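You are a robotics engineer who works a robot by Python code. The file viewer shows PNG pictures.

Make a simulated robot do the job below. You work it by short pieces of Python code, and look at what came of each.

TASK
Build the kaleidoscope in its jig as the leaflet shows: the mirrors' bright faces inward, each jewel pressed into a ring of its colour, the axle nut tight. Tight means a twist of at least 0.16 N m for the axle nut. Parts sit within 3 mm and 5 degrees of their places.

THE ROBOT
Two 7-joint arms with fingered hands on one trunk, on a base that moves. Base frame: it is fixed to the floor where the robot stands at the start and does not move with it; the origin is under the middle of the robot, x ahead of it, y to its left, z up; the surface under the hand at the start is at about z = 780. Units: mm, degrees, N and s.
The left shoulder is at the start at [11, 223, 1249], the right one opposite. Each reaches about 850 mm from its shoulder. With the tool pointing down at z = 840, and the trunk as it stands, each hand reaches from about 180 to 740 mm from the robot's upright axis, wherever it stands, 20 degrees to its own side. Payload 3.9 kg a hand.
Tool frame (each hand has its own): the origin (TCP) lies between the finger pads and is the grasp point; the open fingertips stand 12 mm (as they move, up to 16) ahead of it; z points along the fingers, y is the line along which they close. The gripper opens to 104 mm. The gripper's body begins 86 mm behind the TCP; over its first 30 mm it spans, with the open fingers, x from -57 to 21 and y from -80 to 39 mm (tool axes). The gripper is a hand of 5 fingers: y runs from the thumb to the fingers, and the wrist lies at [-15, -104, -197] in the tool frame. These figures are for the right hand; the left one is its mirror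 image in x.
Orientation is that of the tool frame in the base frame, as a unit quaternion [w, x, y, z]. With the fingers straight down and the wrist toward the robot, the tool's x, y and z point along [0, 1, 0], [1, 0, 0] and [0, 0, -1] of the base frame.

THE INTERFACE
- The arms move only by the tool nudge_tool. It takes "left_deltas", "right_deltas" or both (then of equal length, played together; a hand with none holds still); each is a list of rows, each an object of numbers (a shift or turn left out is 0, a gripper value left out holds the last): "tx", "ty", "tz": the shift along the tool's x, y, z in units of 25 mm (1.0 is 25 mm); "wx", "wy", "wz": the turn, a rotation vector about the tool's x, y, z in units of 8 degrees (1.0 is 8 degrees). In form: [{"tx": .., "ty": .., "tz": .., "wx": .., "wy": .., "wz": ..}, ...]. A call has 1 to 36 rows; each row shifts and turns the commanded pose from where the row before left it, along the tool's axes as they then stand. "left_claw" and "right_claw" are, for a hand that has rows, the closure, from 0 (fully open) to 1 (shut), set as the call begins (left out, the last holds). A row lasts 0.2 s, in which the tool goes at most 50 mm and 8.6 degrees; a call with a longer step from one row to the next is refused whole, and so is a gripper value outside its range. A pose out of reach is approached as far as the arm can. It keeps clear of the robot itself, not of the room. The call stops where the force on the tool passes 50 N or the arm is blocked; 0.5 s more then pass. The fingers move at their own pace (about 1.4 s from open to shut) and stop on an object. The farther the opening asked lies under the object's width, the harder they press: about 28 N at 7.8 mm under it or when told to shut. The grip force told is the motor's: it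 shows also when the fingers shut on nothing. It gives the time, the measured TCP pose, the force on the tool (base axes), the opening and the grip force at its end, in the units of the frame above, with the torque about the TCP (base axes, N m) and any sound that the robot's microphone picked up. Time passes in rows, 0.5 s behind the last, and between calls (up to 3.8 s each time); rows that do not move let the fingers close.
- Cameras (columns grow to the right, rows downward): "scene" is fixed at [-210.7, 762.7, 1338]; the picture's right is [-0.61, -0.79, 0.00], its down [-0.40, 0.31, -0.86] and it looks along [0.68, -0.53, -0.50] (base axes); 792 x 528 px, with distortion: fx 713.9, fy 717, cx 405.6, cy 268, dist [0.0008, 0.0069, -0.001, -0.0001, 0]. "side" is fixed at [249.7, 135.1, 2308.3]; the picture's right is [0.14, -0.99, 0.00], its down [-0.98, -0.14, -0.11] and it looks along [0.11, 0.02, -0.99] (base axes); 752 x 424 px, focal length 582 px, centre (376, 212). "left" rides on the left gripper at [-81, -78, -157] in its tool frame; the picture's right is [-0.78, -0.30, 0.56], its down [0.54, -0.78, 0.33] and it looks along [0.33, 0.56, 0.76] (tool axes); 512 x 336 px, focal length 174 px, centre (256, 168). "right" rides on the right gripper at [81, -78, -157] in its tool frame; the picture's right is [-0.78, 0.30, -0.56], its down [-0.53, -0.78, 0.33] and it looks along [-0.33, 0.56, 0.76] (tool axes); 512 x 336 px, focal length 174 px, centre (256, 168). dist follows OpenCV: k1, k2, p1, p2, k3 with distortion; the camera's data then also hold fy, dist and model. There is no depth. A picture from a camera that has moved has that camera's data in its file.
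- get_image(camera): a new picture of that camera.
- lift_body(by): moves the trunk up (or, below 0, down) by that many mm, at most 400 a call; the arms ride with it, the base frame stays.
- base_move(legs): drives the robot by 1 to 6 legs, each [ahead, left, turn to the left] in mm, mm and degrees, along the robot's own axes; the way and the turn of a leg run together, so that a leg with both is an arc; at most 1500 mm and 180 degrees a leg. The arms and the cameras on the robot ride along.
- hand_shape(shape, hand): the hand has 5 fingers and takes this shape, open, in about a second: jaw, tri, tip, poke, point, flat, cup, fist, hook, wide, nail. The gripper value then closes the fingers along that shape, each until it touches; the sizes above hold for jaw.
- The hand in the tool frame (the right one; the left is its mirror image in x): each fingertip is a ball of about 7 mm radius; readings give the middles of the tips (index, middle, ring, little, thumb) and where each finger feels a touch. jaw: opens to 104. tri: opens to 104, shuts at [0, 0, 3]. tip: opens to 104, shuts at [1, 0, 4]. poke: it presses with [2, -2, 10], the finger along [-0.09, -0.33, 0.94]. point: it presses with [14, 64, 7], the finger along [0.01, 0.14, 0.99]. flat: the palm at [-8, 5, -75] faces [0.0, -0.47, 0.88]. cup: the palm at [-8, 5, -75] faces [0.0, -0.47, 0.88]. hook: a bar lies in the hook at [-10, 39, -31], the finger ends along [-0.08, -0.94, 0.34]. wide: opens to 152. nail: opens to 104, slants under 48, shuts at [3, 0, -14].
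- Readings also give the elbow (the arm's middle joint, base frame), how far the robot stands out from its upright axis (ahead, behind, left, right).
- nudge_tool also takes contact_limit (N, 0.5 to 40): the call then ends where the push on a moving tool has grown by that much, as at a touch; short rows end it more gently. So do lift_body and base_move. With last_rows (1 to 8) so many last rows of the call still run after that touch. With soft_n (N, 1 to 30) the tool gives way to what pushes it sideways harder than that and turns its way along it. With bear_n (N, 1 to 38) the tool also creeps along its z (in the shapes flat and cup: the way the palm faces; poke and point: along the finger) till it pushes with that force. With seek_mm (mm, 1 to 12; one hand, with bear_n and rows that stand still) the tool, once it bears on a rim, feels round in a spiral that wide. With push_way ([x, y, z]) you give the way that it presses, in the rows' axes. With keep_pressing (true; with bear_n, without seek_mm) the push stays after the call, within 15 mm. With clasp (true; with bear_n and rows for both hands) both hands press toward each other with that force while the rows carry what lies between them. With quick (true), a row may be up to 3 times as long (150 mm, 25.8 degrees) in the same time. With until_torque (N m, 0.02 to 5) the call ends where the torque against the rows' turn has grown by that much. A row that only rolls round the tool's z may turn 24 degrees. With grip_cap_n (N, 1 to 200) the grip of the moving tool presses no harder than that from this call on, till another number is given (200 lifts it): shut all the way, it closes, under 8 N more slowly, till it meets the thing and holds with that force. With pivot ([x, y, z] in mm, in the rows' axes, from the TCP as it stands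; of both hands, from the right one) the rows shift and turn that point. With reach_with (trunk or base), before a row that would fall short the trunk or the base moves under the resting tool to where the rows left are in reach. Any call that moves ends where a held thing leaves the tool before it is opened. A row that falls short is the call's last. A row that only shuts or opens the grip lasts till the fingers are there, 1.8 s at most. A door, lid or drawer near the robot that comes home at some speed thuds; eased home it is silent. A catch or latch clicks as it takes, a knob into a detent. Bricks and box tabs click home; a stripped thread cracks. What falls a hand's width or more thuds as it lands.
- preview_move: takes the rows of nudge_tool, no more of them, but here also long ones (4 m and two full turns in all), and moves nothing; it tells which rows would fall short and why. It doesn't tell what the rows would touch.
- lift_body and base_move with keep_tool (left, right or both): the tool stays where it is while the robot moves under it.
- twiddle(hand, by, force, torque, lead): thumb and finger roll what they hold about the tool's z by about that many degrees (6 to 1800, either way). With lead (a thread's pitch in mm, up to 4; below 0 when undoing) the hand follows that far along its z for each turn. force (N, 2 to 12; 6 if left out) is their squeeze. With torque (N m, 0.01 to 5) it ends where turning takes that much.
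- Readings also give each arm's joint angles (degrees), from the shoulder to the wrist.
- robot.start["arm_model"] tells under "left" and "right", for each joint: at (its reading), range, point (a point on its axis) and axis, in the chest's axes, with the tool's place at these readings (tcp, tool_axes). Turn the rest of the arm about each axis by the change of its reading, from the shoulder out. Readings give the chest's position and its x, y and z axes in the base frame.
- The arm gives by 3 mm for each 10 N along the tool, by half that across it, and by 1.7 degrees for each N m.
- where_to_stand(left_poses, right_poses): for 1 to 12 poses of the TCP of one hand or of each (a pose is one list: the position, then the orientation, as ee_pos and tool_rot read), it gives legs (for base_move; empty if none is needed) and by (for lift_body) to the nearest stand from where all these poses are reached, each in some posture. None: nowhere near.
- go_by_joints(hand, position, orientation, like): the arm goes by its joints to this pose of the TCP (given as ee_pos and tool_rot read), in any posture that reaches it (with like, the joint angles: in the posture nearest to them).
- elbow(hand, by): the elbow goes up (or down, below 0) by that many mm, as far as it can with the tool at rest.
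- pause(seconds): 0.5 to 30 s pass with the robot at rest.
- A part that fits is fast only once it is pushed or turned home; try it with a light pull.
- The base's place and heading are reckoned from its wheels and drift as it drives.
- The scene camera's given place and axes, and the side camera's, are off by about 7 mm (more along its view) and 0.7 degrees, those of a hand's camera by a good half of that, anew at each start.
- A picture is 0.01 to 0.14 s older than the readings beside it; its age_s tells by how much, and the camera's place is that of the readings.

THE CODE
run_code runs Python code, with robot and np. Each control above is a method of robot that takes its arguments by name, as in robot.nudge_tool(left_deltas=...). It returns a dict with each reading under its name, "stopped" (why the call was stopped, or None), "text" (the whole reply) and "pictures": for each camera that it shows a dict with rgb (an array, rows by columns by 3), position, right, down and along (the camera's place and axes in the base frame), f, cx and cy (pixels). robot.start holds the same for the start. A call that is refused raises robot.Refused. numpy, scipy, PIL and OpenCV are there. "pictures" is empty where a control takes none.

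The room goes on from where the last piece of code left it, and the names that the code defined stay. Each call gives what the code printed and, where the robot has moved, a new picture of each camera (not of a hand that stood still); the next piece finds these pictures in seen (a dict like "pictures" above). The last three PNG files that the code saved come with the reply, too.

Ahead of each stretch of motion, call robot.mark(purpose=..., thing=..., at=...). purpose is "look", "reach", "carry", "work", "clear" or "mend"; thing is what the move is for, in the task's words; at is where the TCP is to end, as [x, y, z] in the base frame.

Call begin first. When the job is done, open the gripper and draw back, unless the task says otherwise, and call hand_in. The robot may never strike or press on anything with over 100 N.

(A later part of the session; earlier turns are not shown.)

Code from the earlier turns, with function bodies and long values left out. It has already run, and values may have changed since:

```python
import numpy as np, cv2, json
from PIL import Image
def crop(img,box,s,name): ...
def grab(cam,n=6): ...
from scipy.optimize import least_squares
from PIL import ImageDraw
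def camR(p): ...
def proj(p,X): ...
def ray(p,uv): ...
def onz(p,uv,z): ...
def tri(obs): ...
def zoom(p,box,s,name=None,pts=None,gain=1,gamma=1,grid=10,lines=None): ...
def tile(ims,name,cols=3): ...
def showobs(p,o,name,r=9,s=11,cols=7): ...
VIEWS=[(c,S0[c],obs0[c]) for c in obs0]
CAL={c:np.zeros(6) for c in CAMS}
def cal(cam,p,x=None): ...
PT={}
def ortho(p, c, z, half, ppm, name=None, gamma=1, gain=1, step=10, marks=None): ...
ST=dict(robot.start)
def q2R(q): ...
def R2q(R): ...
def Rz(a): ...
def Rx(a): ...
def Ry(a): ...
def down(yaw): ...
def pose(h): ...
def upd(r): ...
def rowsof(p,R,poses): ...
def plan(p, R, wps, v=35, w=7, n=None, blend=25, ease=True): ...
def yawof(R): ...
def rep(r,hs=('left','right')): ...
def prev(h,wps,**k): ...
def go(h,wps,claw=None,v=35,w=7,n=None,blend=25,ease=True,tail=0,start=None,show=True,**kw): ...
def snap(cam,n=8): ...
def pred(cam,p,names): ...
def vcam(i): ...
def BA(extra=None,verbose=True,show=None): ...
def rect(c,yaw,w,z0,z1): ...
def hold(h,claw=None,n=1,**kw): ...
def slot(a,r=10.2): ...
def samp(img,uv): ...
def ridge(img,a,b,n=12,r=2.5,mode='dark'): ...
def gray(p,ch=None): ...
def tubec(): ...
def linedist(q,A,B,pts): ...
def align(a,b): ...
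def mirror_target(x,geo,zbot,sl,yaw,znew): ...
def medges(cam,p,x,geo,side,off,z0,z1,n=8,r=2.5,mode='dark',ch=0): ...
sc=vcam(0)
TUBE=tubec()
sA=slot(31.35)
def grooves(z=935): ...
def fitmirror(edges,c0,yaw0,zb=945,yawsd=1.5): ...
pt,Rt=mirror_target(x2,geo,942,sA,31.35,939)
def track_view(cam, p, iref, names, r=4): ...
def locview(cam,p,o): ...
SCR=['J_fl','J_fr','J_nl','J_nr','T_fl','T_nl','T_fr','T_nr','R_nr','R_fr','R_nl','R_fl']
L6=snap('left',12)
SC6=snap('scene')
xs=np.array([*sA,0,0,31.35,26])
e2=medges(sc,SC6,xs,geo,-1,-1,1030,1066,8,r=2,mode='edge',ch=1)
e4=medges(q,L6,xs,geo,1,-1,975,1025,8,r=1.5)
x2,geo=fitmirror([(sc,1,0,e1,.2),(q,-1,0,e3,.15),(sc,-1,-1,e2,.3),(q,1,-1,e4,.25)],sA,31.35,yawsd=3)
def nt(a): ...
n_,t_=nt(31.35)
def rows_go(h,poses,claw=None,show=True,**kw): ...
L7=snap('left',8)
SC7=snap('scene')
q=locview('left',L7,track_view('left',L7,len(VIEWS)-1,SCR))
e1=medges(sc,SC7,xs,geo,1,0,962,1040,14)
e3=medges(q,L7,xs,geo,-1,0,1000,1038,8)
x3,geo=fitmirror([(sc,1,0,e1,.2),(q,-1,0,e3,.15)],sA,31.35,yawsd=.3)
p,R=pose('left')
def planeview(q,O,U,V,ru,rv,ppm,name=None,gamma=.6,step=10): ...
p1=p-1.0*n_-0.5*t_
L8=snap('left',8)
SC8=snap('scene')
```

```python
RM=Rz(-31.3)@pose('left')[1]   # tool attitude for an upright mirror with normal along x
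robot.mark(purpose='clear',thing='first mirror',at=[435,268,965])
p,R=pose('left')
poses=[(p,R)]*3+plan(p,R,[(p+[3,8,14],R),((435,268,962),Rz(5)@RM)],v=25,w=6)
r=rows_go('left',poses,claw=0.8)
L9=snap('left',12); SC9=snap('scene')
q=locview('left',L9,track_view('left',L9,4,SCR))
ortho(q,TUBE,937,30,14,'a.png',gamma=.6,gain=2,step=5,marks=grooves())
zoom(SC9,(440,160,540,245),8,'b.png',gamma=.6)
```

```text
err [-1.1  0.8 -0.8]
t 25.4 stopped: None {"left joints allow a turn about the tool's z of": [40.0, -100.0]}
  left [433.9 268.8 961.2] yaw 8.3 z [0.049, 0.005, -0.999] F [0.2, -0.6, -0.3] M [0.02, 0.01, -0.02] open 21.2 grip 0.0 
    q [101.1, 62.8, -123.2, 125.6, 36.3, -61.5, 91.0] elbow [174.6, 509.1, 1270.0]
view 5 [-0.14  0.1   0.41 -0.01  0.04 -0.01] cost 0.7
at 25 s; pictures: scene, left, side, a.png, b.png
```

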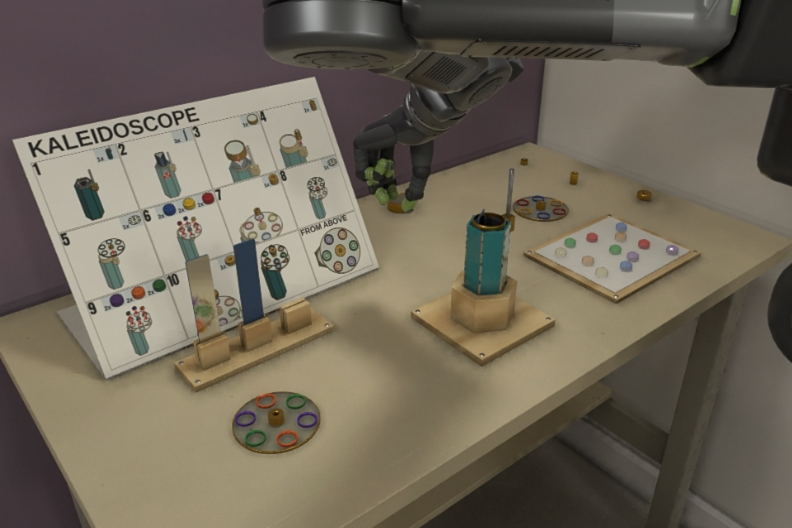

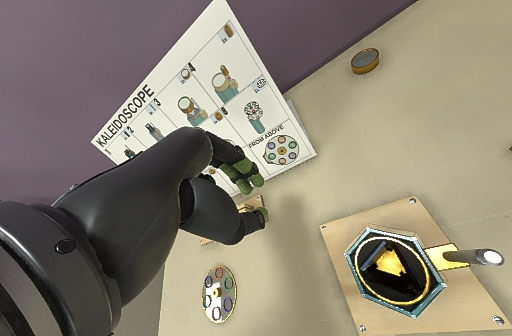

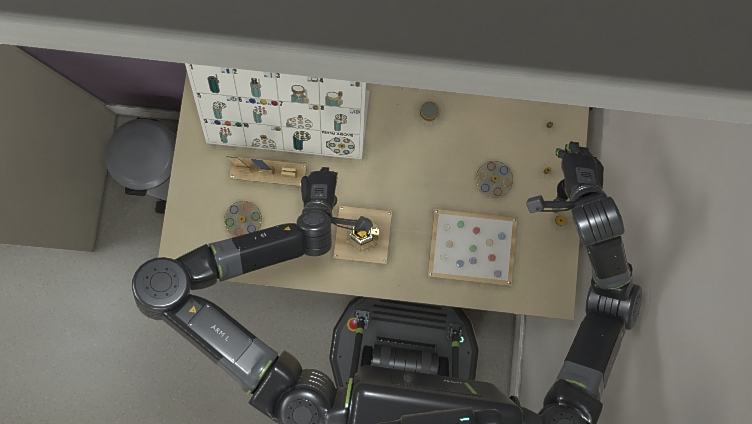

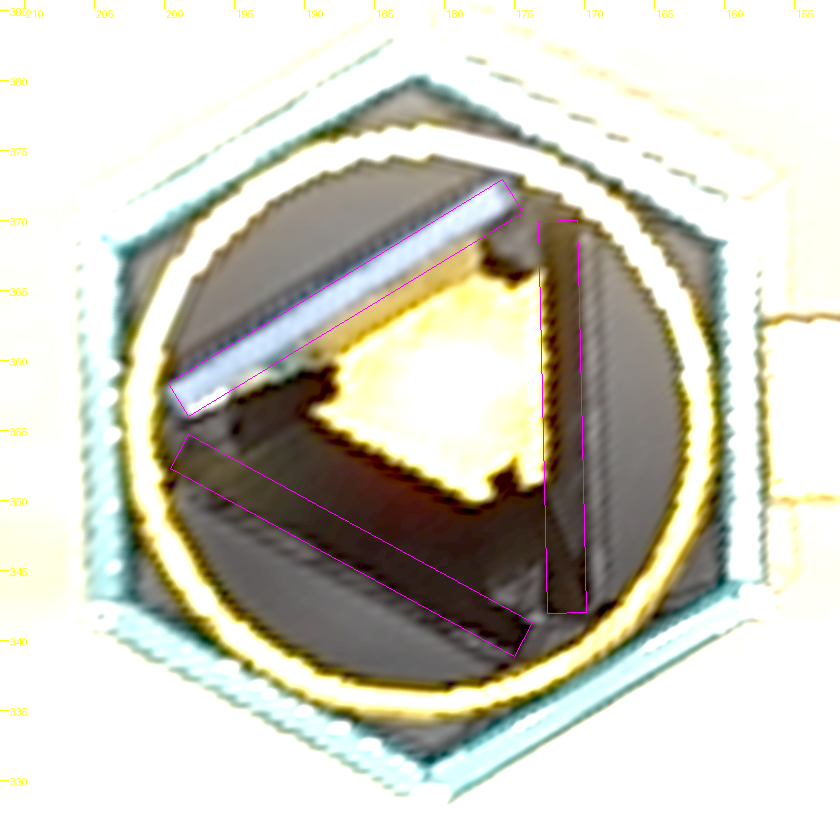

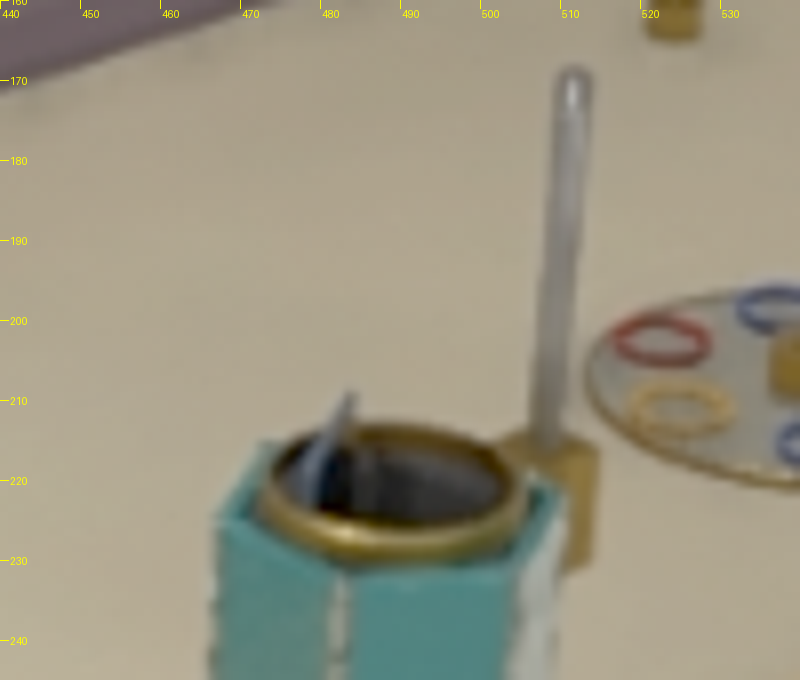

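```python
print(tri([(sc,(483.8,209.0)),(q,proj(q,[(371.6,175.6,946)])[0])])[0], proj(sc,[(371.3,175.9,z) for z in (944,946,948)]))
RC=(PT['R_fr']+PT['R_nl'])/2; print(RC)
m2=RC[:2]; m1=RC[:2]+60*nt(1.3)[1][:2]
robot.mark(purpose='reach',thing='second mirror',at=[*m2,934])
r=go('left',[((m2[0],m2[1]-50,942),Rz(1.3)@RM),((m2[0],m2[1],934),None)],v=32)
L10=snap('left',8)
q=locview('left',L10,track_view('left',L10,5,SCR)); p,R=pose('left'); ft=p+np.array(ST['left_fingertips'])@R.T
zoom(L10,(190,150,330,280),8,'a.png',pts=proj(q,ft),lines=[proj(q,rect(m2,1.3,26,828,940))])
```

```text
[371.84 175.85 946.35] [[484.24 210.86]
 [484.33 209.43]
 [484.42 208.01]]
[488.16 453.8  793.58]
rows 9 err [ 0.04 -0.2   1.3 ] rot err [0.04 0.01 0.06]
t 27.7 stopped: None {"left joints allow a turn about the tool's z of": [10.0, -170.0]}
  left [488.2 453.6 935.3] yaw 4.6 z [0.041, 0.003, -0.999] F [-0.3, -0.2, -0.6] M [-0.01, 0.0, 0.04] open 21.2 grip 0.1 
    q [101.6, 75.7, -125.0, 97.1, 60.0, -32.9, 45.8] elbow [109.1, 533.2, 1253.8]
view 3 [ 0.23  0.12 -0.15  0.06 -0.05  0.04] cost 0.6
at 28 s; pictures: scene, left, side, a.png
```

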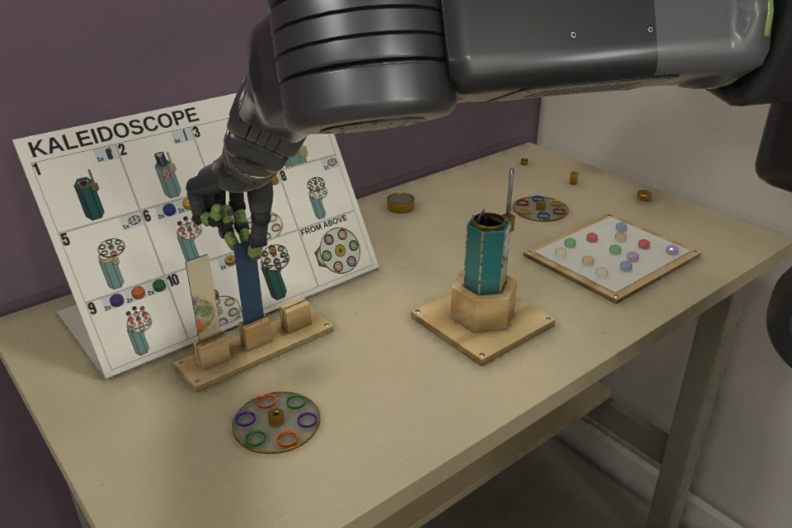

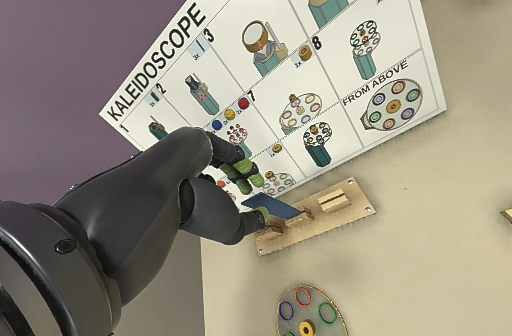

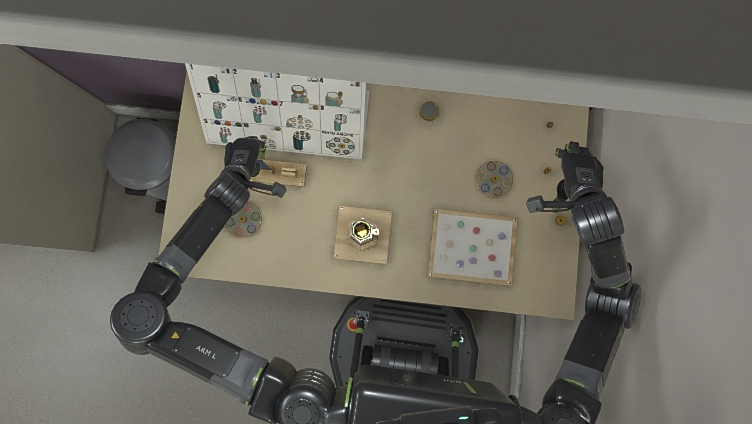

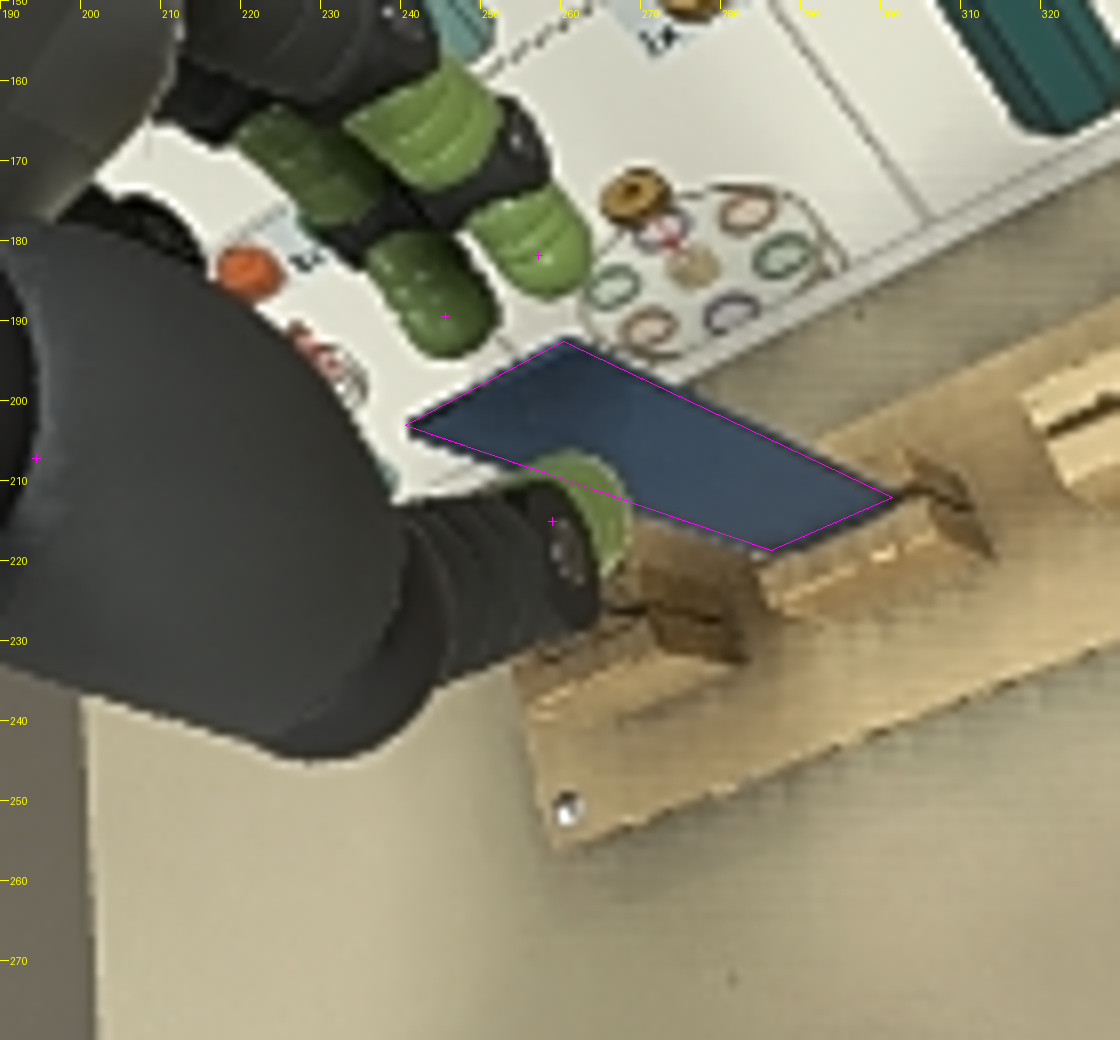

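```python
r=hold('left',claw=1,n=3,grip_cap_n=7.5)
assert r.get('left_touch') and sum(t is not None for t in r['left_touch'])>=3
zg=pose('left')[0][2]
sB=slot(151.35); psi=-28.65
robot.mark(purpose='carry',thing='second mirror',at=[*sB,955])
p,R=pose('left')
r=go('left',[(p+[0,0,65],R),((390,265,1102),Rz(-20)@RM),((*sB,1098),Rz(psi)@RM),((*sB,zg-793.5+946),None)],v=25,w=5,blend=22)
L11=snap('left',12); SC11=snap('scene')
o=pred('left',L11,SCR); print({k:(float(a),float(b)) for k,(a,b) in o.items()})
showobs(L11,o,'a.png',r=8,s=12,cols=5); q=cal('left',L11)
tile([zoom(SC11,(450,80,530,240),5,gamma=.6,lines=[proj(sc,grooves()[1])]),zoom(L11,(240,180,330,250),11,gamma=.5,lines=[proj(q,grooves()[1])])],'b.png')
```

```text
t 29.8 stopped: None {'left_mean force': [0.0, -0.03, 0.07], 'left_touch': [[-8.0, -0.7, 3.2], [8.4, 0.3, 3.0], None, None, [-0.4, -3.0, 2.1]], 'right_mean force': [-0.1, -0.13, 0.05], "left joints allow a turn about the tool's z of": [10.0, -170.0]}
  left [488.5 453.6 935.2] yaw 4.6 z [0.041, 0.003, -0.999] F [0.1, -0.5, 0.2] M [-0.01, 0.0, 0.0] open 1.1 grip 7.9 
    q [101.6, 75.6, -125.0, 97.0, 59.9, -32.8, 45.9] elbow [109.1, 533.2, 1253.8]
  tips [[-7.6, 3.3, 2.2], [8.2, 5.4, 3.5], [25.2, -6.9, -63.6], [35.8, -8.0, -69.2], [0.0, -9.1, 1.9]]
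rows 19 err [ 1.29 -0.83 -1.7 ] rot err [-0.16  0.39  0.06]
t 34.1 stopped: None {'left_touch': [[-8.8, 0.1, 3.6], [8.0, -1.0, 3.2], None, None, [0.1, -3.4, 2.4]], "left joints allow a turn about the tool's z of": [220.0, -10.0]}
  left [ 348.1  185.8 1086. ] yaw -25.3 z [0.03, -0.021, -0.999] F [0.3, -0.5, 0.2] M [-0.01, -0.01, 0.0] open 1.2 grip 7.5 
    q [115.5, 70.2, -108.3, 141.9, 69.1, -60.5, 53.8] elbow [133.3, 523.0, 1292.0]
{'J_fl': (289.4, 228.2), 'J_fr': (318.0, 188.7), 'J_nl': (332.7, 268.7), 'J_nr': (368.3, 220.5), 'T_fl': (339.6, 147.0), 'T_nl': (415.6, 177.5), 'T_fr': (386.5, 82.0), 'T_nr': (478.8, 92.0), 'R_nr': (252.4, 248.0), 'R_fr': (243.5, 236.4), 'R_nl': (215.1, 299.9), 'R_fl': (208.4, 285.6)}
at 34 s; pictures: scene, left, side, a.png, b.png
```

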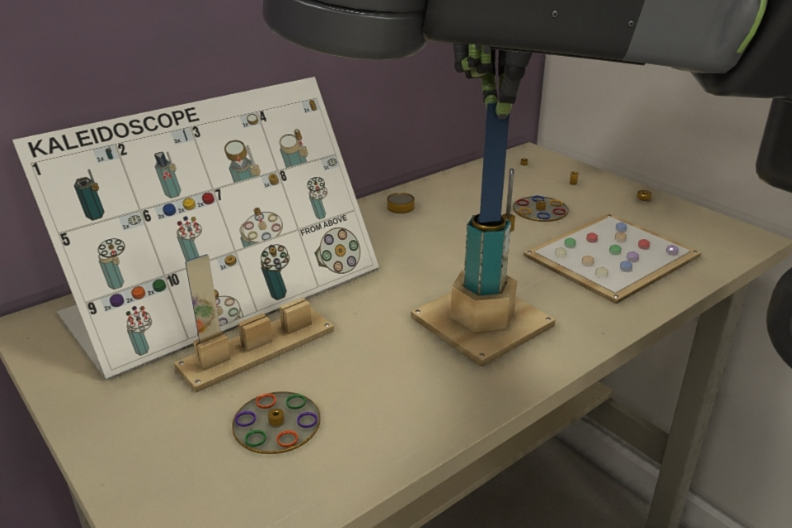

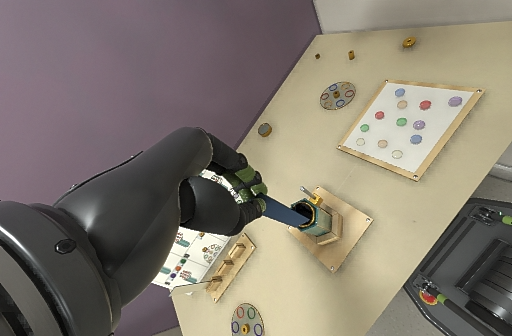

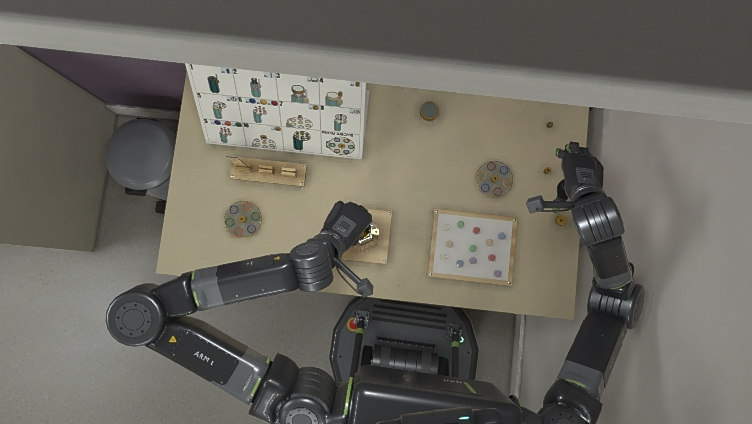

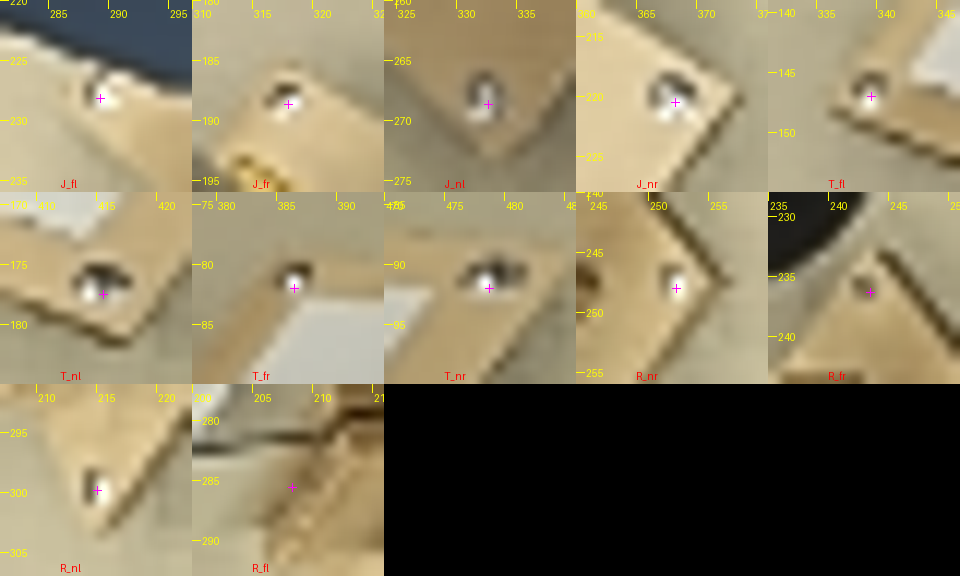

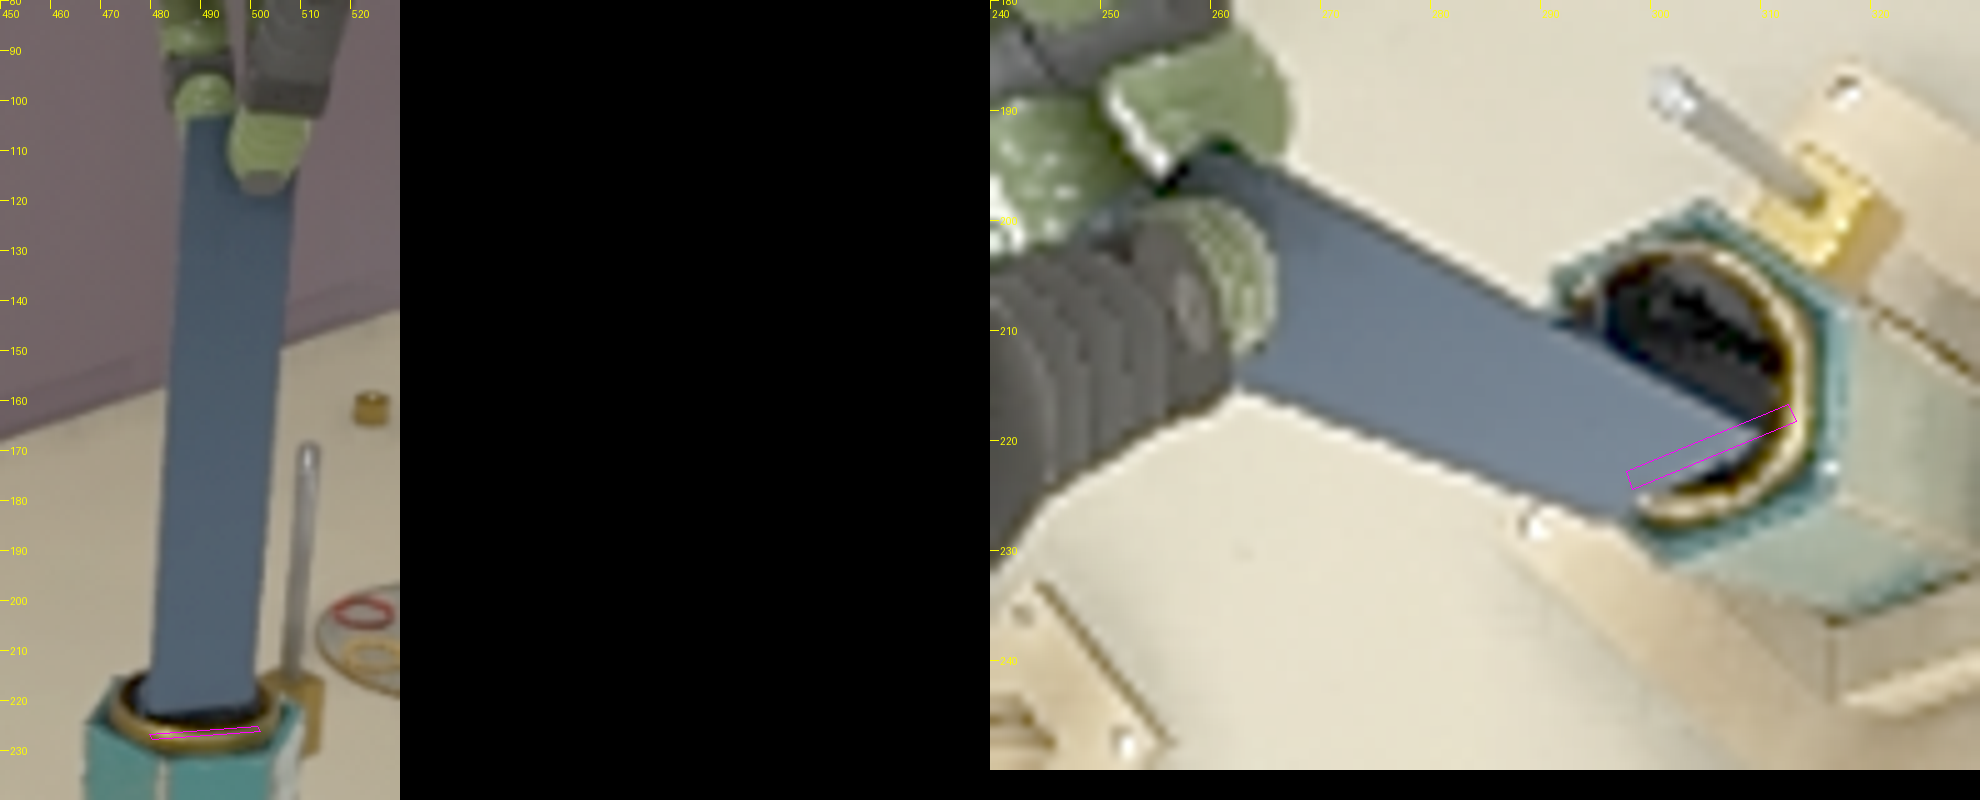

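```python
VIEWS.append(('left',L11,{'J_fr':(317.7,188.1),'J_nl':(332.4,268.1),'J_nr':(368.1,219.9),'T_fl':(339.4,146.4),'T_nl':(415.4,176.7),'T_fr':(386.4,81.2),'T_nr':(479.2,90.9),'R_nr':(252.2,247.5),'R_fr':(243.1,235.9),'R_nl':(215.0,299.6),'axle':(301.9,188.4)}))
iB=len(VIEWS)-1
BA(show=['axle','H0','J_fl','J_nr']); q=vcam(iB); sc=vcam(0); TUBE=tubec(); sB=slot(151.35); print(TUBE,sB)
xs=np.array([*sB,0,0,psi,26])
def fitB(q,Lp,Sp,xs,ztop):
    e1=medges(sc,Sp,xs,geo,1,1,955,ztop-30,12,r=3.5,mode='edge'); e2=medges(sc,Sp,xs,geo,-1,-1,955,ztop-35,12,r=3.5,mode='edge')
    e3=medges(q,Lp,xs,geo,-1,1,1010,ztop-25,8,r=4,mode='edge'); e4=medges(q,Lp,xs,geo,1,-1,990,ztop-55,8,r=4,mode='edge')
    x,_=fitmirror([(sc,1,1,e1,.2),(sc,-1,-1,e2,.2),(q,-1,1,e3,.15),(q,1,-1,e4,.15)],sB,psi,yawsd=3)
    tile([zoom(Sp,(450,90,530,240),5,gamma=.6,pts=np.r_[e1,e2],lines=[proj(sc,grooves()[1])]),zoom(Lp,(240,180,330,250),9,gamma=.5,pts=np.r_[e3,e4],lines=[proj(q,grooves()[1])])],'b.png')
    return x
xb=fitB(q,L11,SC11,xs,1090)
for z in (942,944,946): print(z,proj(sc,[geo(xb,1,-1,z),geo(xb,-1,-1,z)]).ravel(),proj(q,[geo(xb,1,-1,z),geo(xb,-1,-1,z)]).ravel())
zoom(SC11,(465,200,515,235),20,'a.png',gamma=.6,grid=5)
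```

```text
scene [ 4.21 -1.81 -4.89  0.16 -0.14  0.11] [2.02 2.29 2.33 0.09 0.11 0.09]
side [ 0.81 -3.93 -5.96 -0.14 -0.07 -0.38] [2.76 3.27 3.2  0.13 0.11 0.12]
left [ 1.11  2.09  6.71  0.26 -0.21  0.25] [1.36 1.08 1.79 0.11 0.1  0.12]
right [ 0.26 -0.06 -3.95  0.09 -0.07 -0.06] [1.68 1.54 2.19 0.16 0.17 0.15]
 view 2 left [ 0.42  0.    0.04  0.02 -0.07 -0.  ]
 view 3 right [ 0.02 -0.   -0.09  0.03 -0.02 -0.02]
 view 4 left [-0.29  0.87 -0.04 -0.02  0.17  0.05]
 view 5 left [ 0.17 -0.24 -0.17 -0.01 -0.02  0.07]
 view 6 left [-0.2  -0.2   0.15 -0.04  0.04  0.02]
 view 7 left [ 0.03 -0.06 -0.04  0.05 -0.09 -0.01]
 view 8 left [-0.18 -0.19 -0.24 -0.03  0.01 -0.  ]
 view 9 left [ 0.14  0.12  0.46  0.12 -0.08 -0.04]
H0 [382.7 182.4 934.5] [1.  1.  2.4]
J_fl [416.6 246.2 794.6] [1.1 1.  2.4]
J_nr [294.2 117.7 794.6] [1.1 1.  2.3]
axle [355.9 147.3 997.7] [1.  0.9 2.2]
rms 0.13827430770993532
[(7, 'left', 'H5', array([ 0.06, -0.8 ]))]
[355.34 181.96] [346.39 186.85]
bottom [343.44 192.33] off n,t -5.22 3.39 tilt n,t 4.19 -2.02 yaw -22.9 w 27.3 sd [0.34 0.32 0.6  0.52 0.49 0.12] cost 43.0
942 [479.76 224.94 500.49 222.39] [296.48 227.74 310.59 220.1 ]
944 [479.86 223.46 500.61 220.92] [296.02 227.57 310.19 219.89]
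946 [479.96 221.98 500.74 219.44] [295.56 227.4  309.79 219.67]
at 34 s; pictures: b.png, a.png
```

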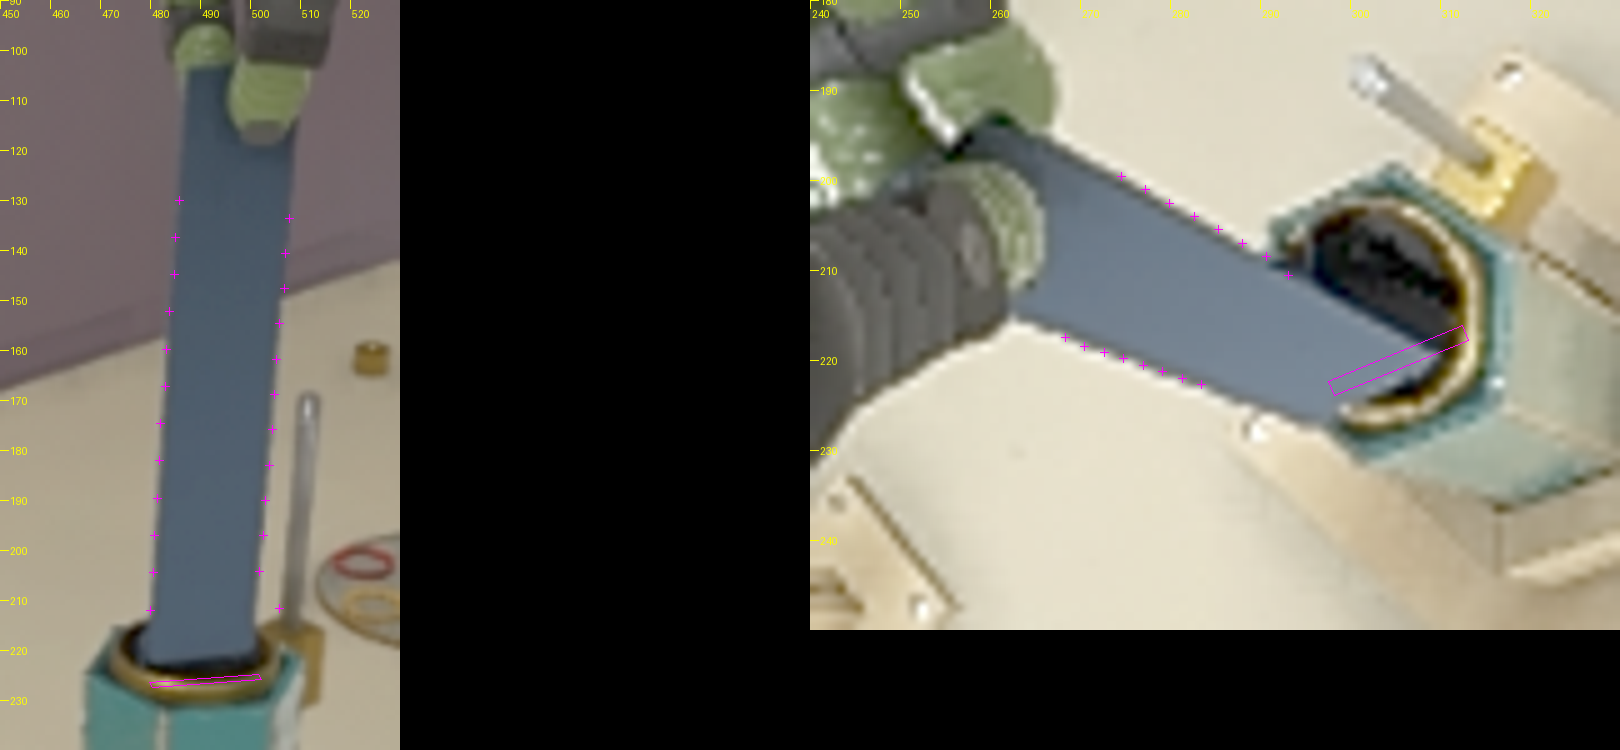

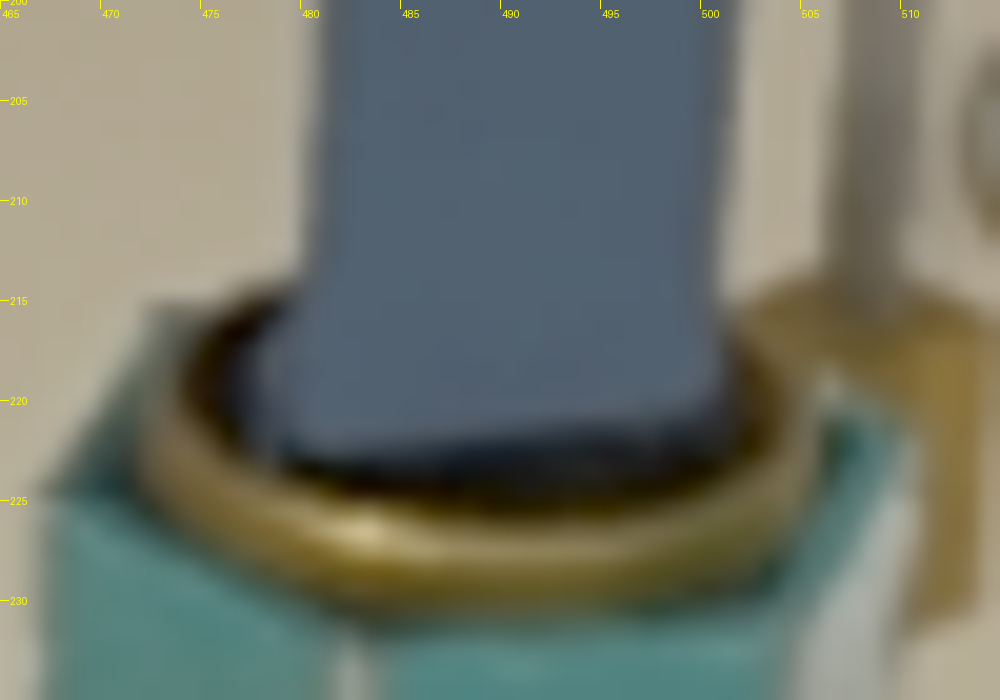

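```python
print(ST['left_fingertips'])
def fitm(edges,bots,c0,yaw0,zb0,wsd=.3):
    def res(x):
        up=np.array([x[2],x[3],140.]);up/=np.linalg.norm(up); n=nt(x[4])[0]; n=n-up*(n@up); t=np.cross(up,n); B=np.array([x[0],x[1],x[6]])
        G=lambda s,o,h:B+s*x[5]/2*t+o*n+h*up
        r=[linedist(q,G(s,o,0),G(s,o,140),pts)/sd for q,s,o,pts,sd in edges]+[linedist(q,G(1,o,0),G(-1,o,0),pts)/sd for q,o,pts,sd in bots]
        return np.r_[np.concatenate(r),(x[4]-yaw0)/5,(x[5]-26)/wsd,(x[6]-zb0)/1.5]
    s=least_squares(res,[c0[0],c0[1],0,0,yaw0,26,zb0],loss='soft_l1'); x=s.x; n,t=[a[:2] for a in nt(yaw0)]; d=x[:2]-c0
    print('bottom',x[:2],'z %.1f'%x[6],'off n,t %.2f %.2f'%(d@n,d@t),'tilt n,t %.2f %.2f'%(x[2:4]@n,x[2:4]@t),'yaw %.1f w %.1f'%(x[4],x[5]),'sd',np.sqrt(np.diag(np.linalg.inv(s.jac.T@s.jac))),'cost %.1f'%s.cost); return x
e1=medges(sc,SC11,xb,geo,1,1,960,1060,12,r=2,mode='edge'); e2=medges(sc,SC11,xb,geo,-1,-1,962,1055,12,r=2,mode='edge')
e3=medges(q,L11,xb,geo,-1,1,1030,1080,8,r=2,mode='edge'); e4=medges(q,L11,xb,geo,1,-1,985,1050,8,r=2,mode='edge')
e3b=medges(q,L11,xb,geo,-1,0,952,985,5,r=2,mode='edge',ch=2)
b1=ridge(gray(SC11,2),(483,222.5),(498,220.9),6,r=2,mode='edge'); b2=ridge(gray(L11,2),(303,223.8),(308,221),4,r=1.5,mode='edge')
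E=[(sc,1,1,e1,.2),(sc,-1,-1,e2,.2),(q,-1,1,e3,.2),(q,1,-1,e4,.2)]
x=fitm(E,[],sB,psi,944.3,wsd=2); x=fitm(E,[(sc,-1,b1,.2),(q,-1,b2,.3)],sB,psi,944.3,wsd=2); xb=fitm(E,[(sc,-1,b1,.2),(q,-1,b2,.3)],sB,psi,944.3)
tile([zoom(SC11,(450,90,530,240),5,gamma=.6,pts=np.r_[e1,e2,b1]),zoom(L11,(240,180,330,250),11,gamma=.7,pts=np.r_[e3,e4,b2,e3b])],'b.png')
```

```text
[[-8.8, 5.3, 2.7], [7.9, 3.9, 2.9], [24.9, -4.7, -65.4], [36.7, -4.9, -71.2], [-0.6, -8.5, 2.2]]
bottom [343.15 192.72] z 944.3 off n,t -5.66 3.59 tilt n,t 4.66 -2.24 yaw -22.4 w 27.5 sd [0.31 0.28 0.51 0.41 0.53 0.12 1.5 ] cost 8.8
bottom [343.12 192.72] z 944.8 off n,t -5.68 3.58 tilt n,t 4.72 -2.22 yaw -22.4 w 27.4 sd [0.19 0.19 0.36 0.3  0.43 0.12 0.18] cost 10.0
bottom [343.11 192.74] z 944.8 off n,t -5.70 3.59 tilt n,t 4.76 -2.25 yaw -22.4 w 27.4 sd [0.19 0.19 0.36 0.3  0.44 0.12 0.18] cost 13.6
at 34 s; pictures: b.png
```

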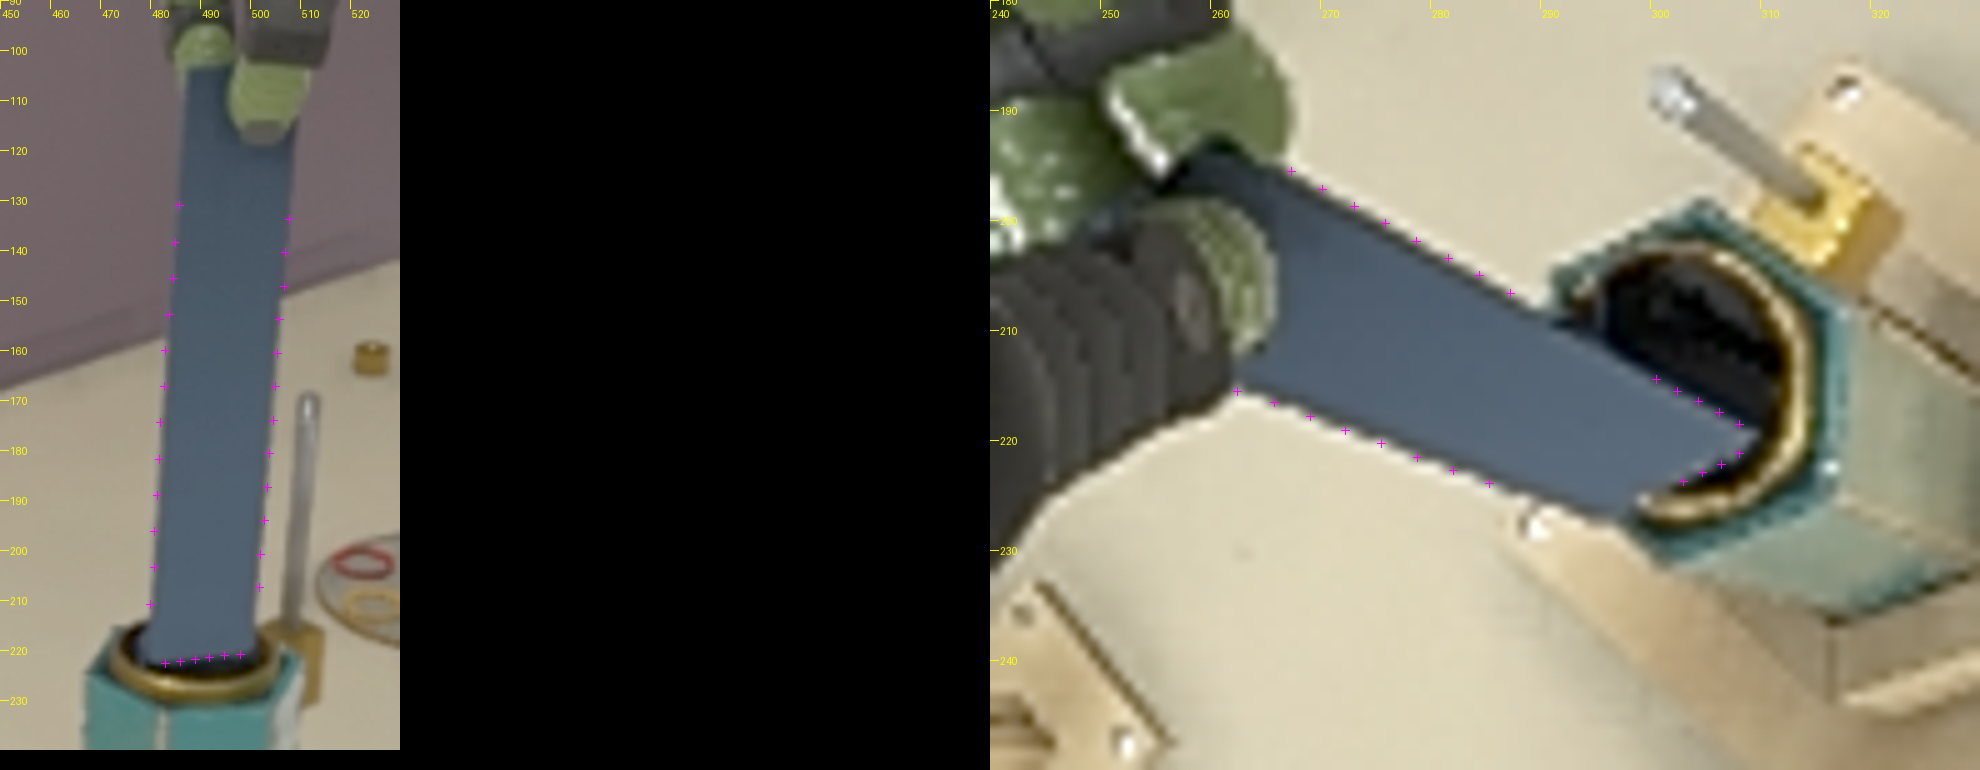

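```python
def mtarget(x,sl,yaw,znew):
    p,R=pose('left'); B=np.array([x[0],x[1],x[6]]); A=Rz(yaw-x[4])@align([x[2],x[3],140],[0,0,1])
    return np.array([*sl,znew])+A@(p-B),A@R
pt,Rt=mtarget(xb,sB,psi,941); print(pt,Rt[:,2])
r=go('left',[(pt,Rt)],n=3)
def measB(zb):
    global Lp,Sp,q
    Lp=snap('left',12); Sp=snap('scene')
    q=locview('left',Lp,track_view('left',Lp,iB,SCR))
    x=np.array([*sB,0,0,psi,27,zb])
    for rr in (3,1.5):
        e1=medges(sc,Sp,x,geo,1,1,960,zb+115,12,r=rr,mode='edge'); e2=medges(sc,Sp,x,geo,-1,-1,962,zb+110,12,r=rr,mode='edge')
        e3=medges(q,Lp,x,geo,-1,1,zb+88,zb+132,8,r=rr,mode='edge'); e4=medges(q,Lp,x,geo,1,-1,zb+45,zb+102,8,r=rr,mode='edge')
        x=fitm([(sc,1,1,e1,.2),(sc,-1,-1,e2,.2),(q,-1,1,e3,.2),(q,1,-1,e4,.2)],[],sB,psi,zb,wsd=2)
    tile([zoom(Sp,(450,90,530,240),5,gamma=.6,pts=np.r_[e1,e2]),zoom(Lp,(240,180,330,250),11,gamma=.6,pts=np.r_[e3,e4],lines=[proj(q,grooves()[1])])],'b.png')
    return x
xb=measB(pose('left')[0][2]-141.2); print(ST['left_fingertips'])
```

```text
[ 347.96  184.02 1082.44] [ 0.05 -0.06 -1.  ]
rows 3 err [-0.06  0.78  1.06] rot err [ 0.28 -0.47 -0.06]
t 35.0 stopped: None {'left_touch': [[-8.9, -0.6, 2.7], [7.7, -0.7, 3.0], None, None, [-0.1, -2.9, 2.7]], "left joints allow a turn about the tool's z of": [220.0, -10.0]}
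  left [ 347.9  184.8 1083.5] yaw -31.6 z [0.054, -0.052, -0.997] F [0.0, 0.6, 0.8] M [0.01, 0.0, -0.05] open 1.3 grip 7.4 
    q [114.2, 73.1, -108.5, 141.2, 70.8, -54.8, 44.7] elbow [117.8, 530.2, 1284.4]
view 9 [-0.28 -0.07  0.6  -0.07  0.18  0.08] cost 2.4
bottom [347.52 188.27] z 942.3 off n,t 0.31 1.78 tilt n,t -0.62 -1.05 yaw -28.1 w 27.6 sd [0.35 0.32 0.57 0.48 0.58 0.11 1.5 ] cost 6.1
bottom [347.47 188.32] z 942.3 off n,t 0.24 1.81 tilt n,t -0.50 -1.08 yaw -28.1 w 27.6 sd [0.36 0.33 0.57 0.48 0.57 0.11 1.5 ] cost 6.4
[[-8.8, 5.3, 2.7], [7.9, 3.9, 2.9], [24.9, -4.7, -65.4], [36.7, -4.9, -71.2], [-0.6, -8.5, 2.2]]
at 35 s; pictures: scene, left, side, b.png
```

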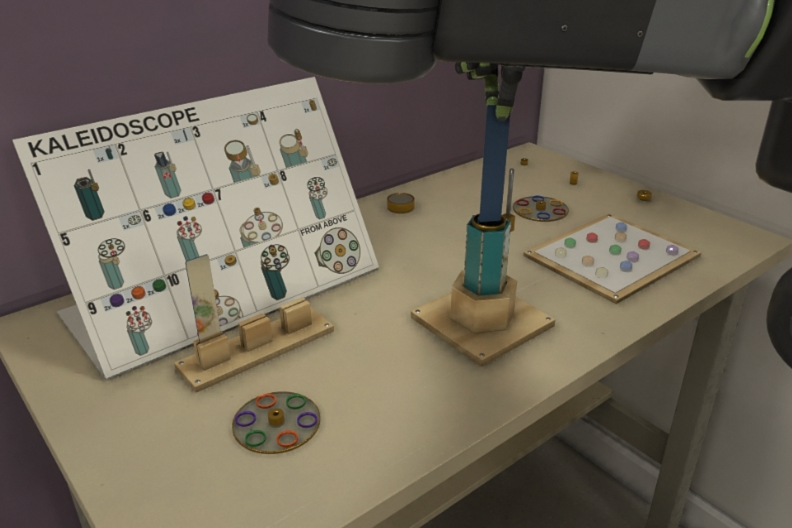

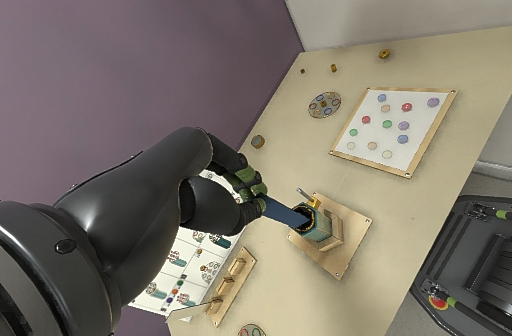

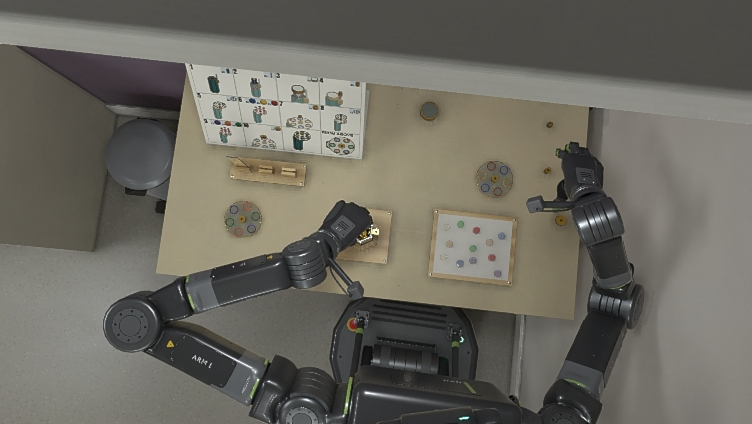

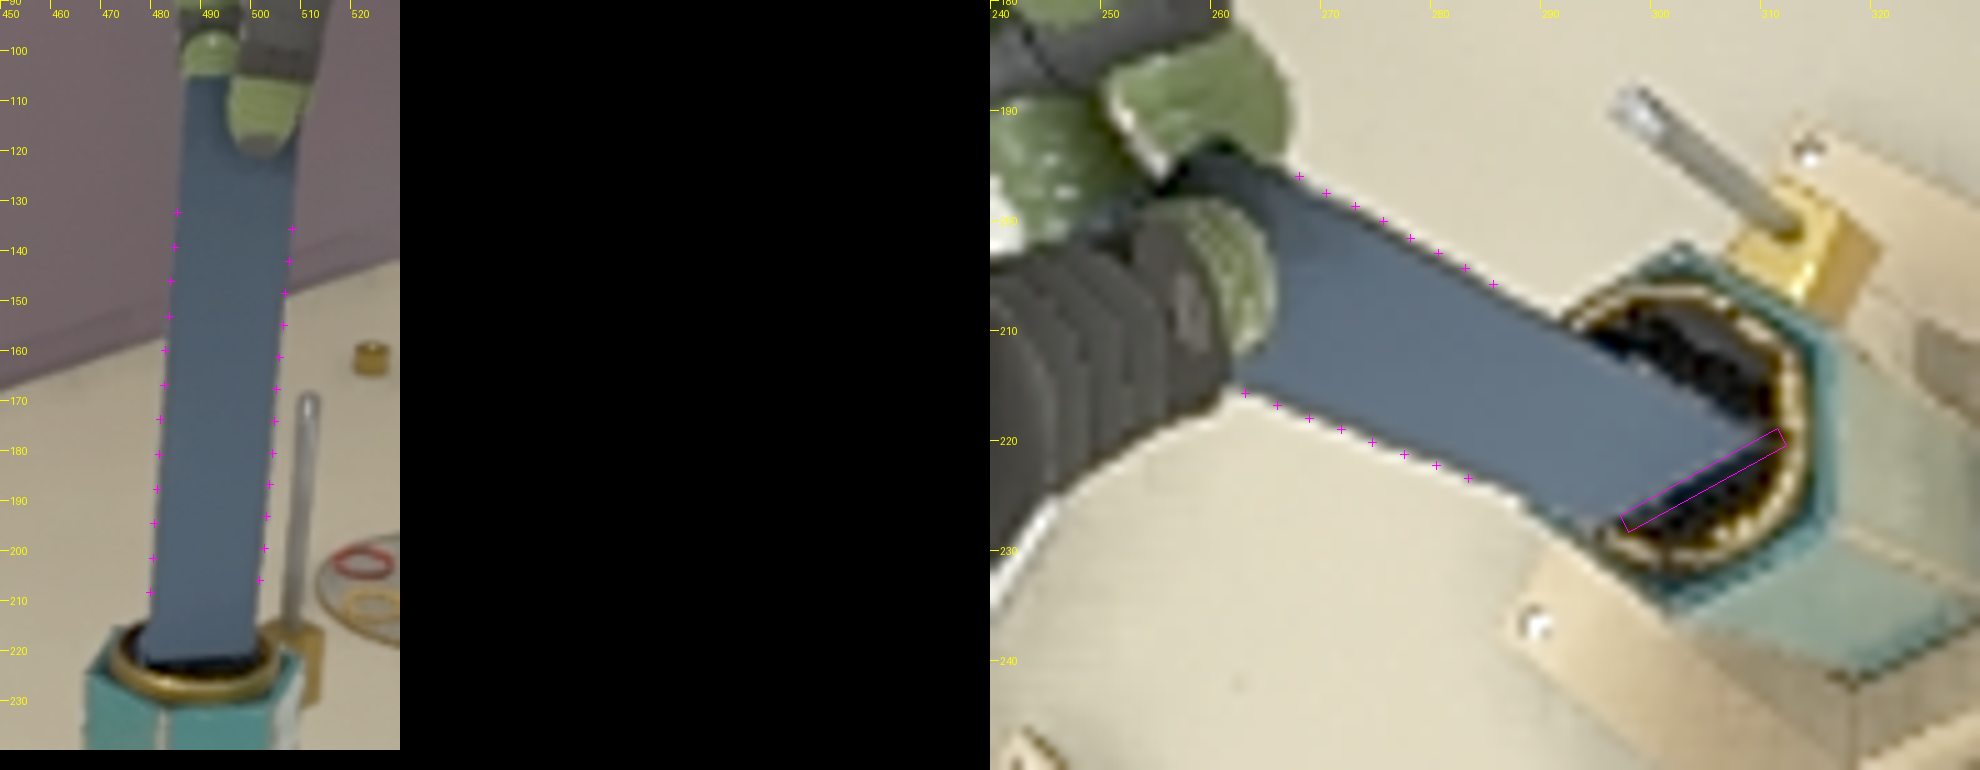

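```python
n_,t_=nt(psi); p,R=pose('left')
p1=p-1.7*t_-0.2*n_+[0,0,-1.5]; R1=Rz(-0.4)@R
r=rows_go('left',[(p1,R1)]+[(p1+[0,0,-k],R1) for k in (2,4,7,10,14,19,24)],contact_limit=3)
zb=pose('left')[0][2]-141.2
def measB2(zb):
    global Lp,Sp,q
    Lp=snap('left',12); Sp=snap('scene')
    q=locview('left',Lp,track_view('left',Lp,iB,SCR))
    x=np.array([*sB,0,0,psi,27,zb])
    for rr in (3,1.5):
        e1=medges(sc,Sp,x,geo,1,1,960,zb+115,12,r=rr,mode='edge'); e2=medges(sc,Sp,x,geo,-1,-1,962,zb+110,12,r=rr,mode='edge')
        e3=medges(q,Lp,x,geo,-1,1,max(zb+88,1010),zb+132,8,r=rr,mode='edge'); e4=medges(q,Lp,x,geo,1,-1,max(zb+45,980),zb+102,8,r=rr,mode='edge')
        x=fitm([(sc,1,1,e1,.2),(sc,-1,-1,e2,.2),(q,-1,1,e3,.2),(q,1,-1,e4,.2)],[],sB,psi,max(zb,935),wsd=2)
    tile([zoom(Sp,(450,90,530,240),5,gamma=.6,pts=np.r_[e1,e2]),zoom(Lp,(240,180,330,250),11,gamma=.6,pts=np.r_[e3,e4],lines=[proj(q,grooves()[1])])],'b.png')
    return x
xb=measB2(zb)
```

```text
err [-1.41 -1.3  -0.1 ]
t 37.1 stopped: None {'left_touch': [[-8.7, 0.1, 2.9], [7.8, -1.8, 2.4], None, None, [0.5, -3.6, 2.7]], "left joints allow a turn about the tool's z of": [220.0, -10.0]}
  left [ 345.5  182.1 1057.9] yaw -32.0 z [0.052, -0.049, -0.997] F [-0.1, 0.3, -0.5] M [0.02, -0.01, 0.0] open 1.4 grip 7.6 
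    q [109.7, 73.0, -110.2, 141.7, 64.2, -52.5, 46.7] elbow [120.3, 530.2, 1278.4]
view 10 [-0.69  0.11  0.55 -0.08  0.13  0.06] cost 6.6
bottom [345.81 186.67] z 935.0 off n,t -0.42 -0.45 tilt n,t -0.43 -1.42 yaw -29.0 w 27.6 sd [0.42 0.38 0.75 0.63 0.62 0.11 1.5 ] cost 5.1
bottom [345.8  186.68] z 935.0 off n,t -0.44 -0.44 tilt n,t -0.36 -1.42 yaw -29.2 w 27.6 sd [0.4  0.37 0.74 0.62 0.6  0.11 1.5 ] cost 4.5
at 37 s; pictures: scene, left, side, b.png
```

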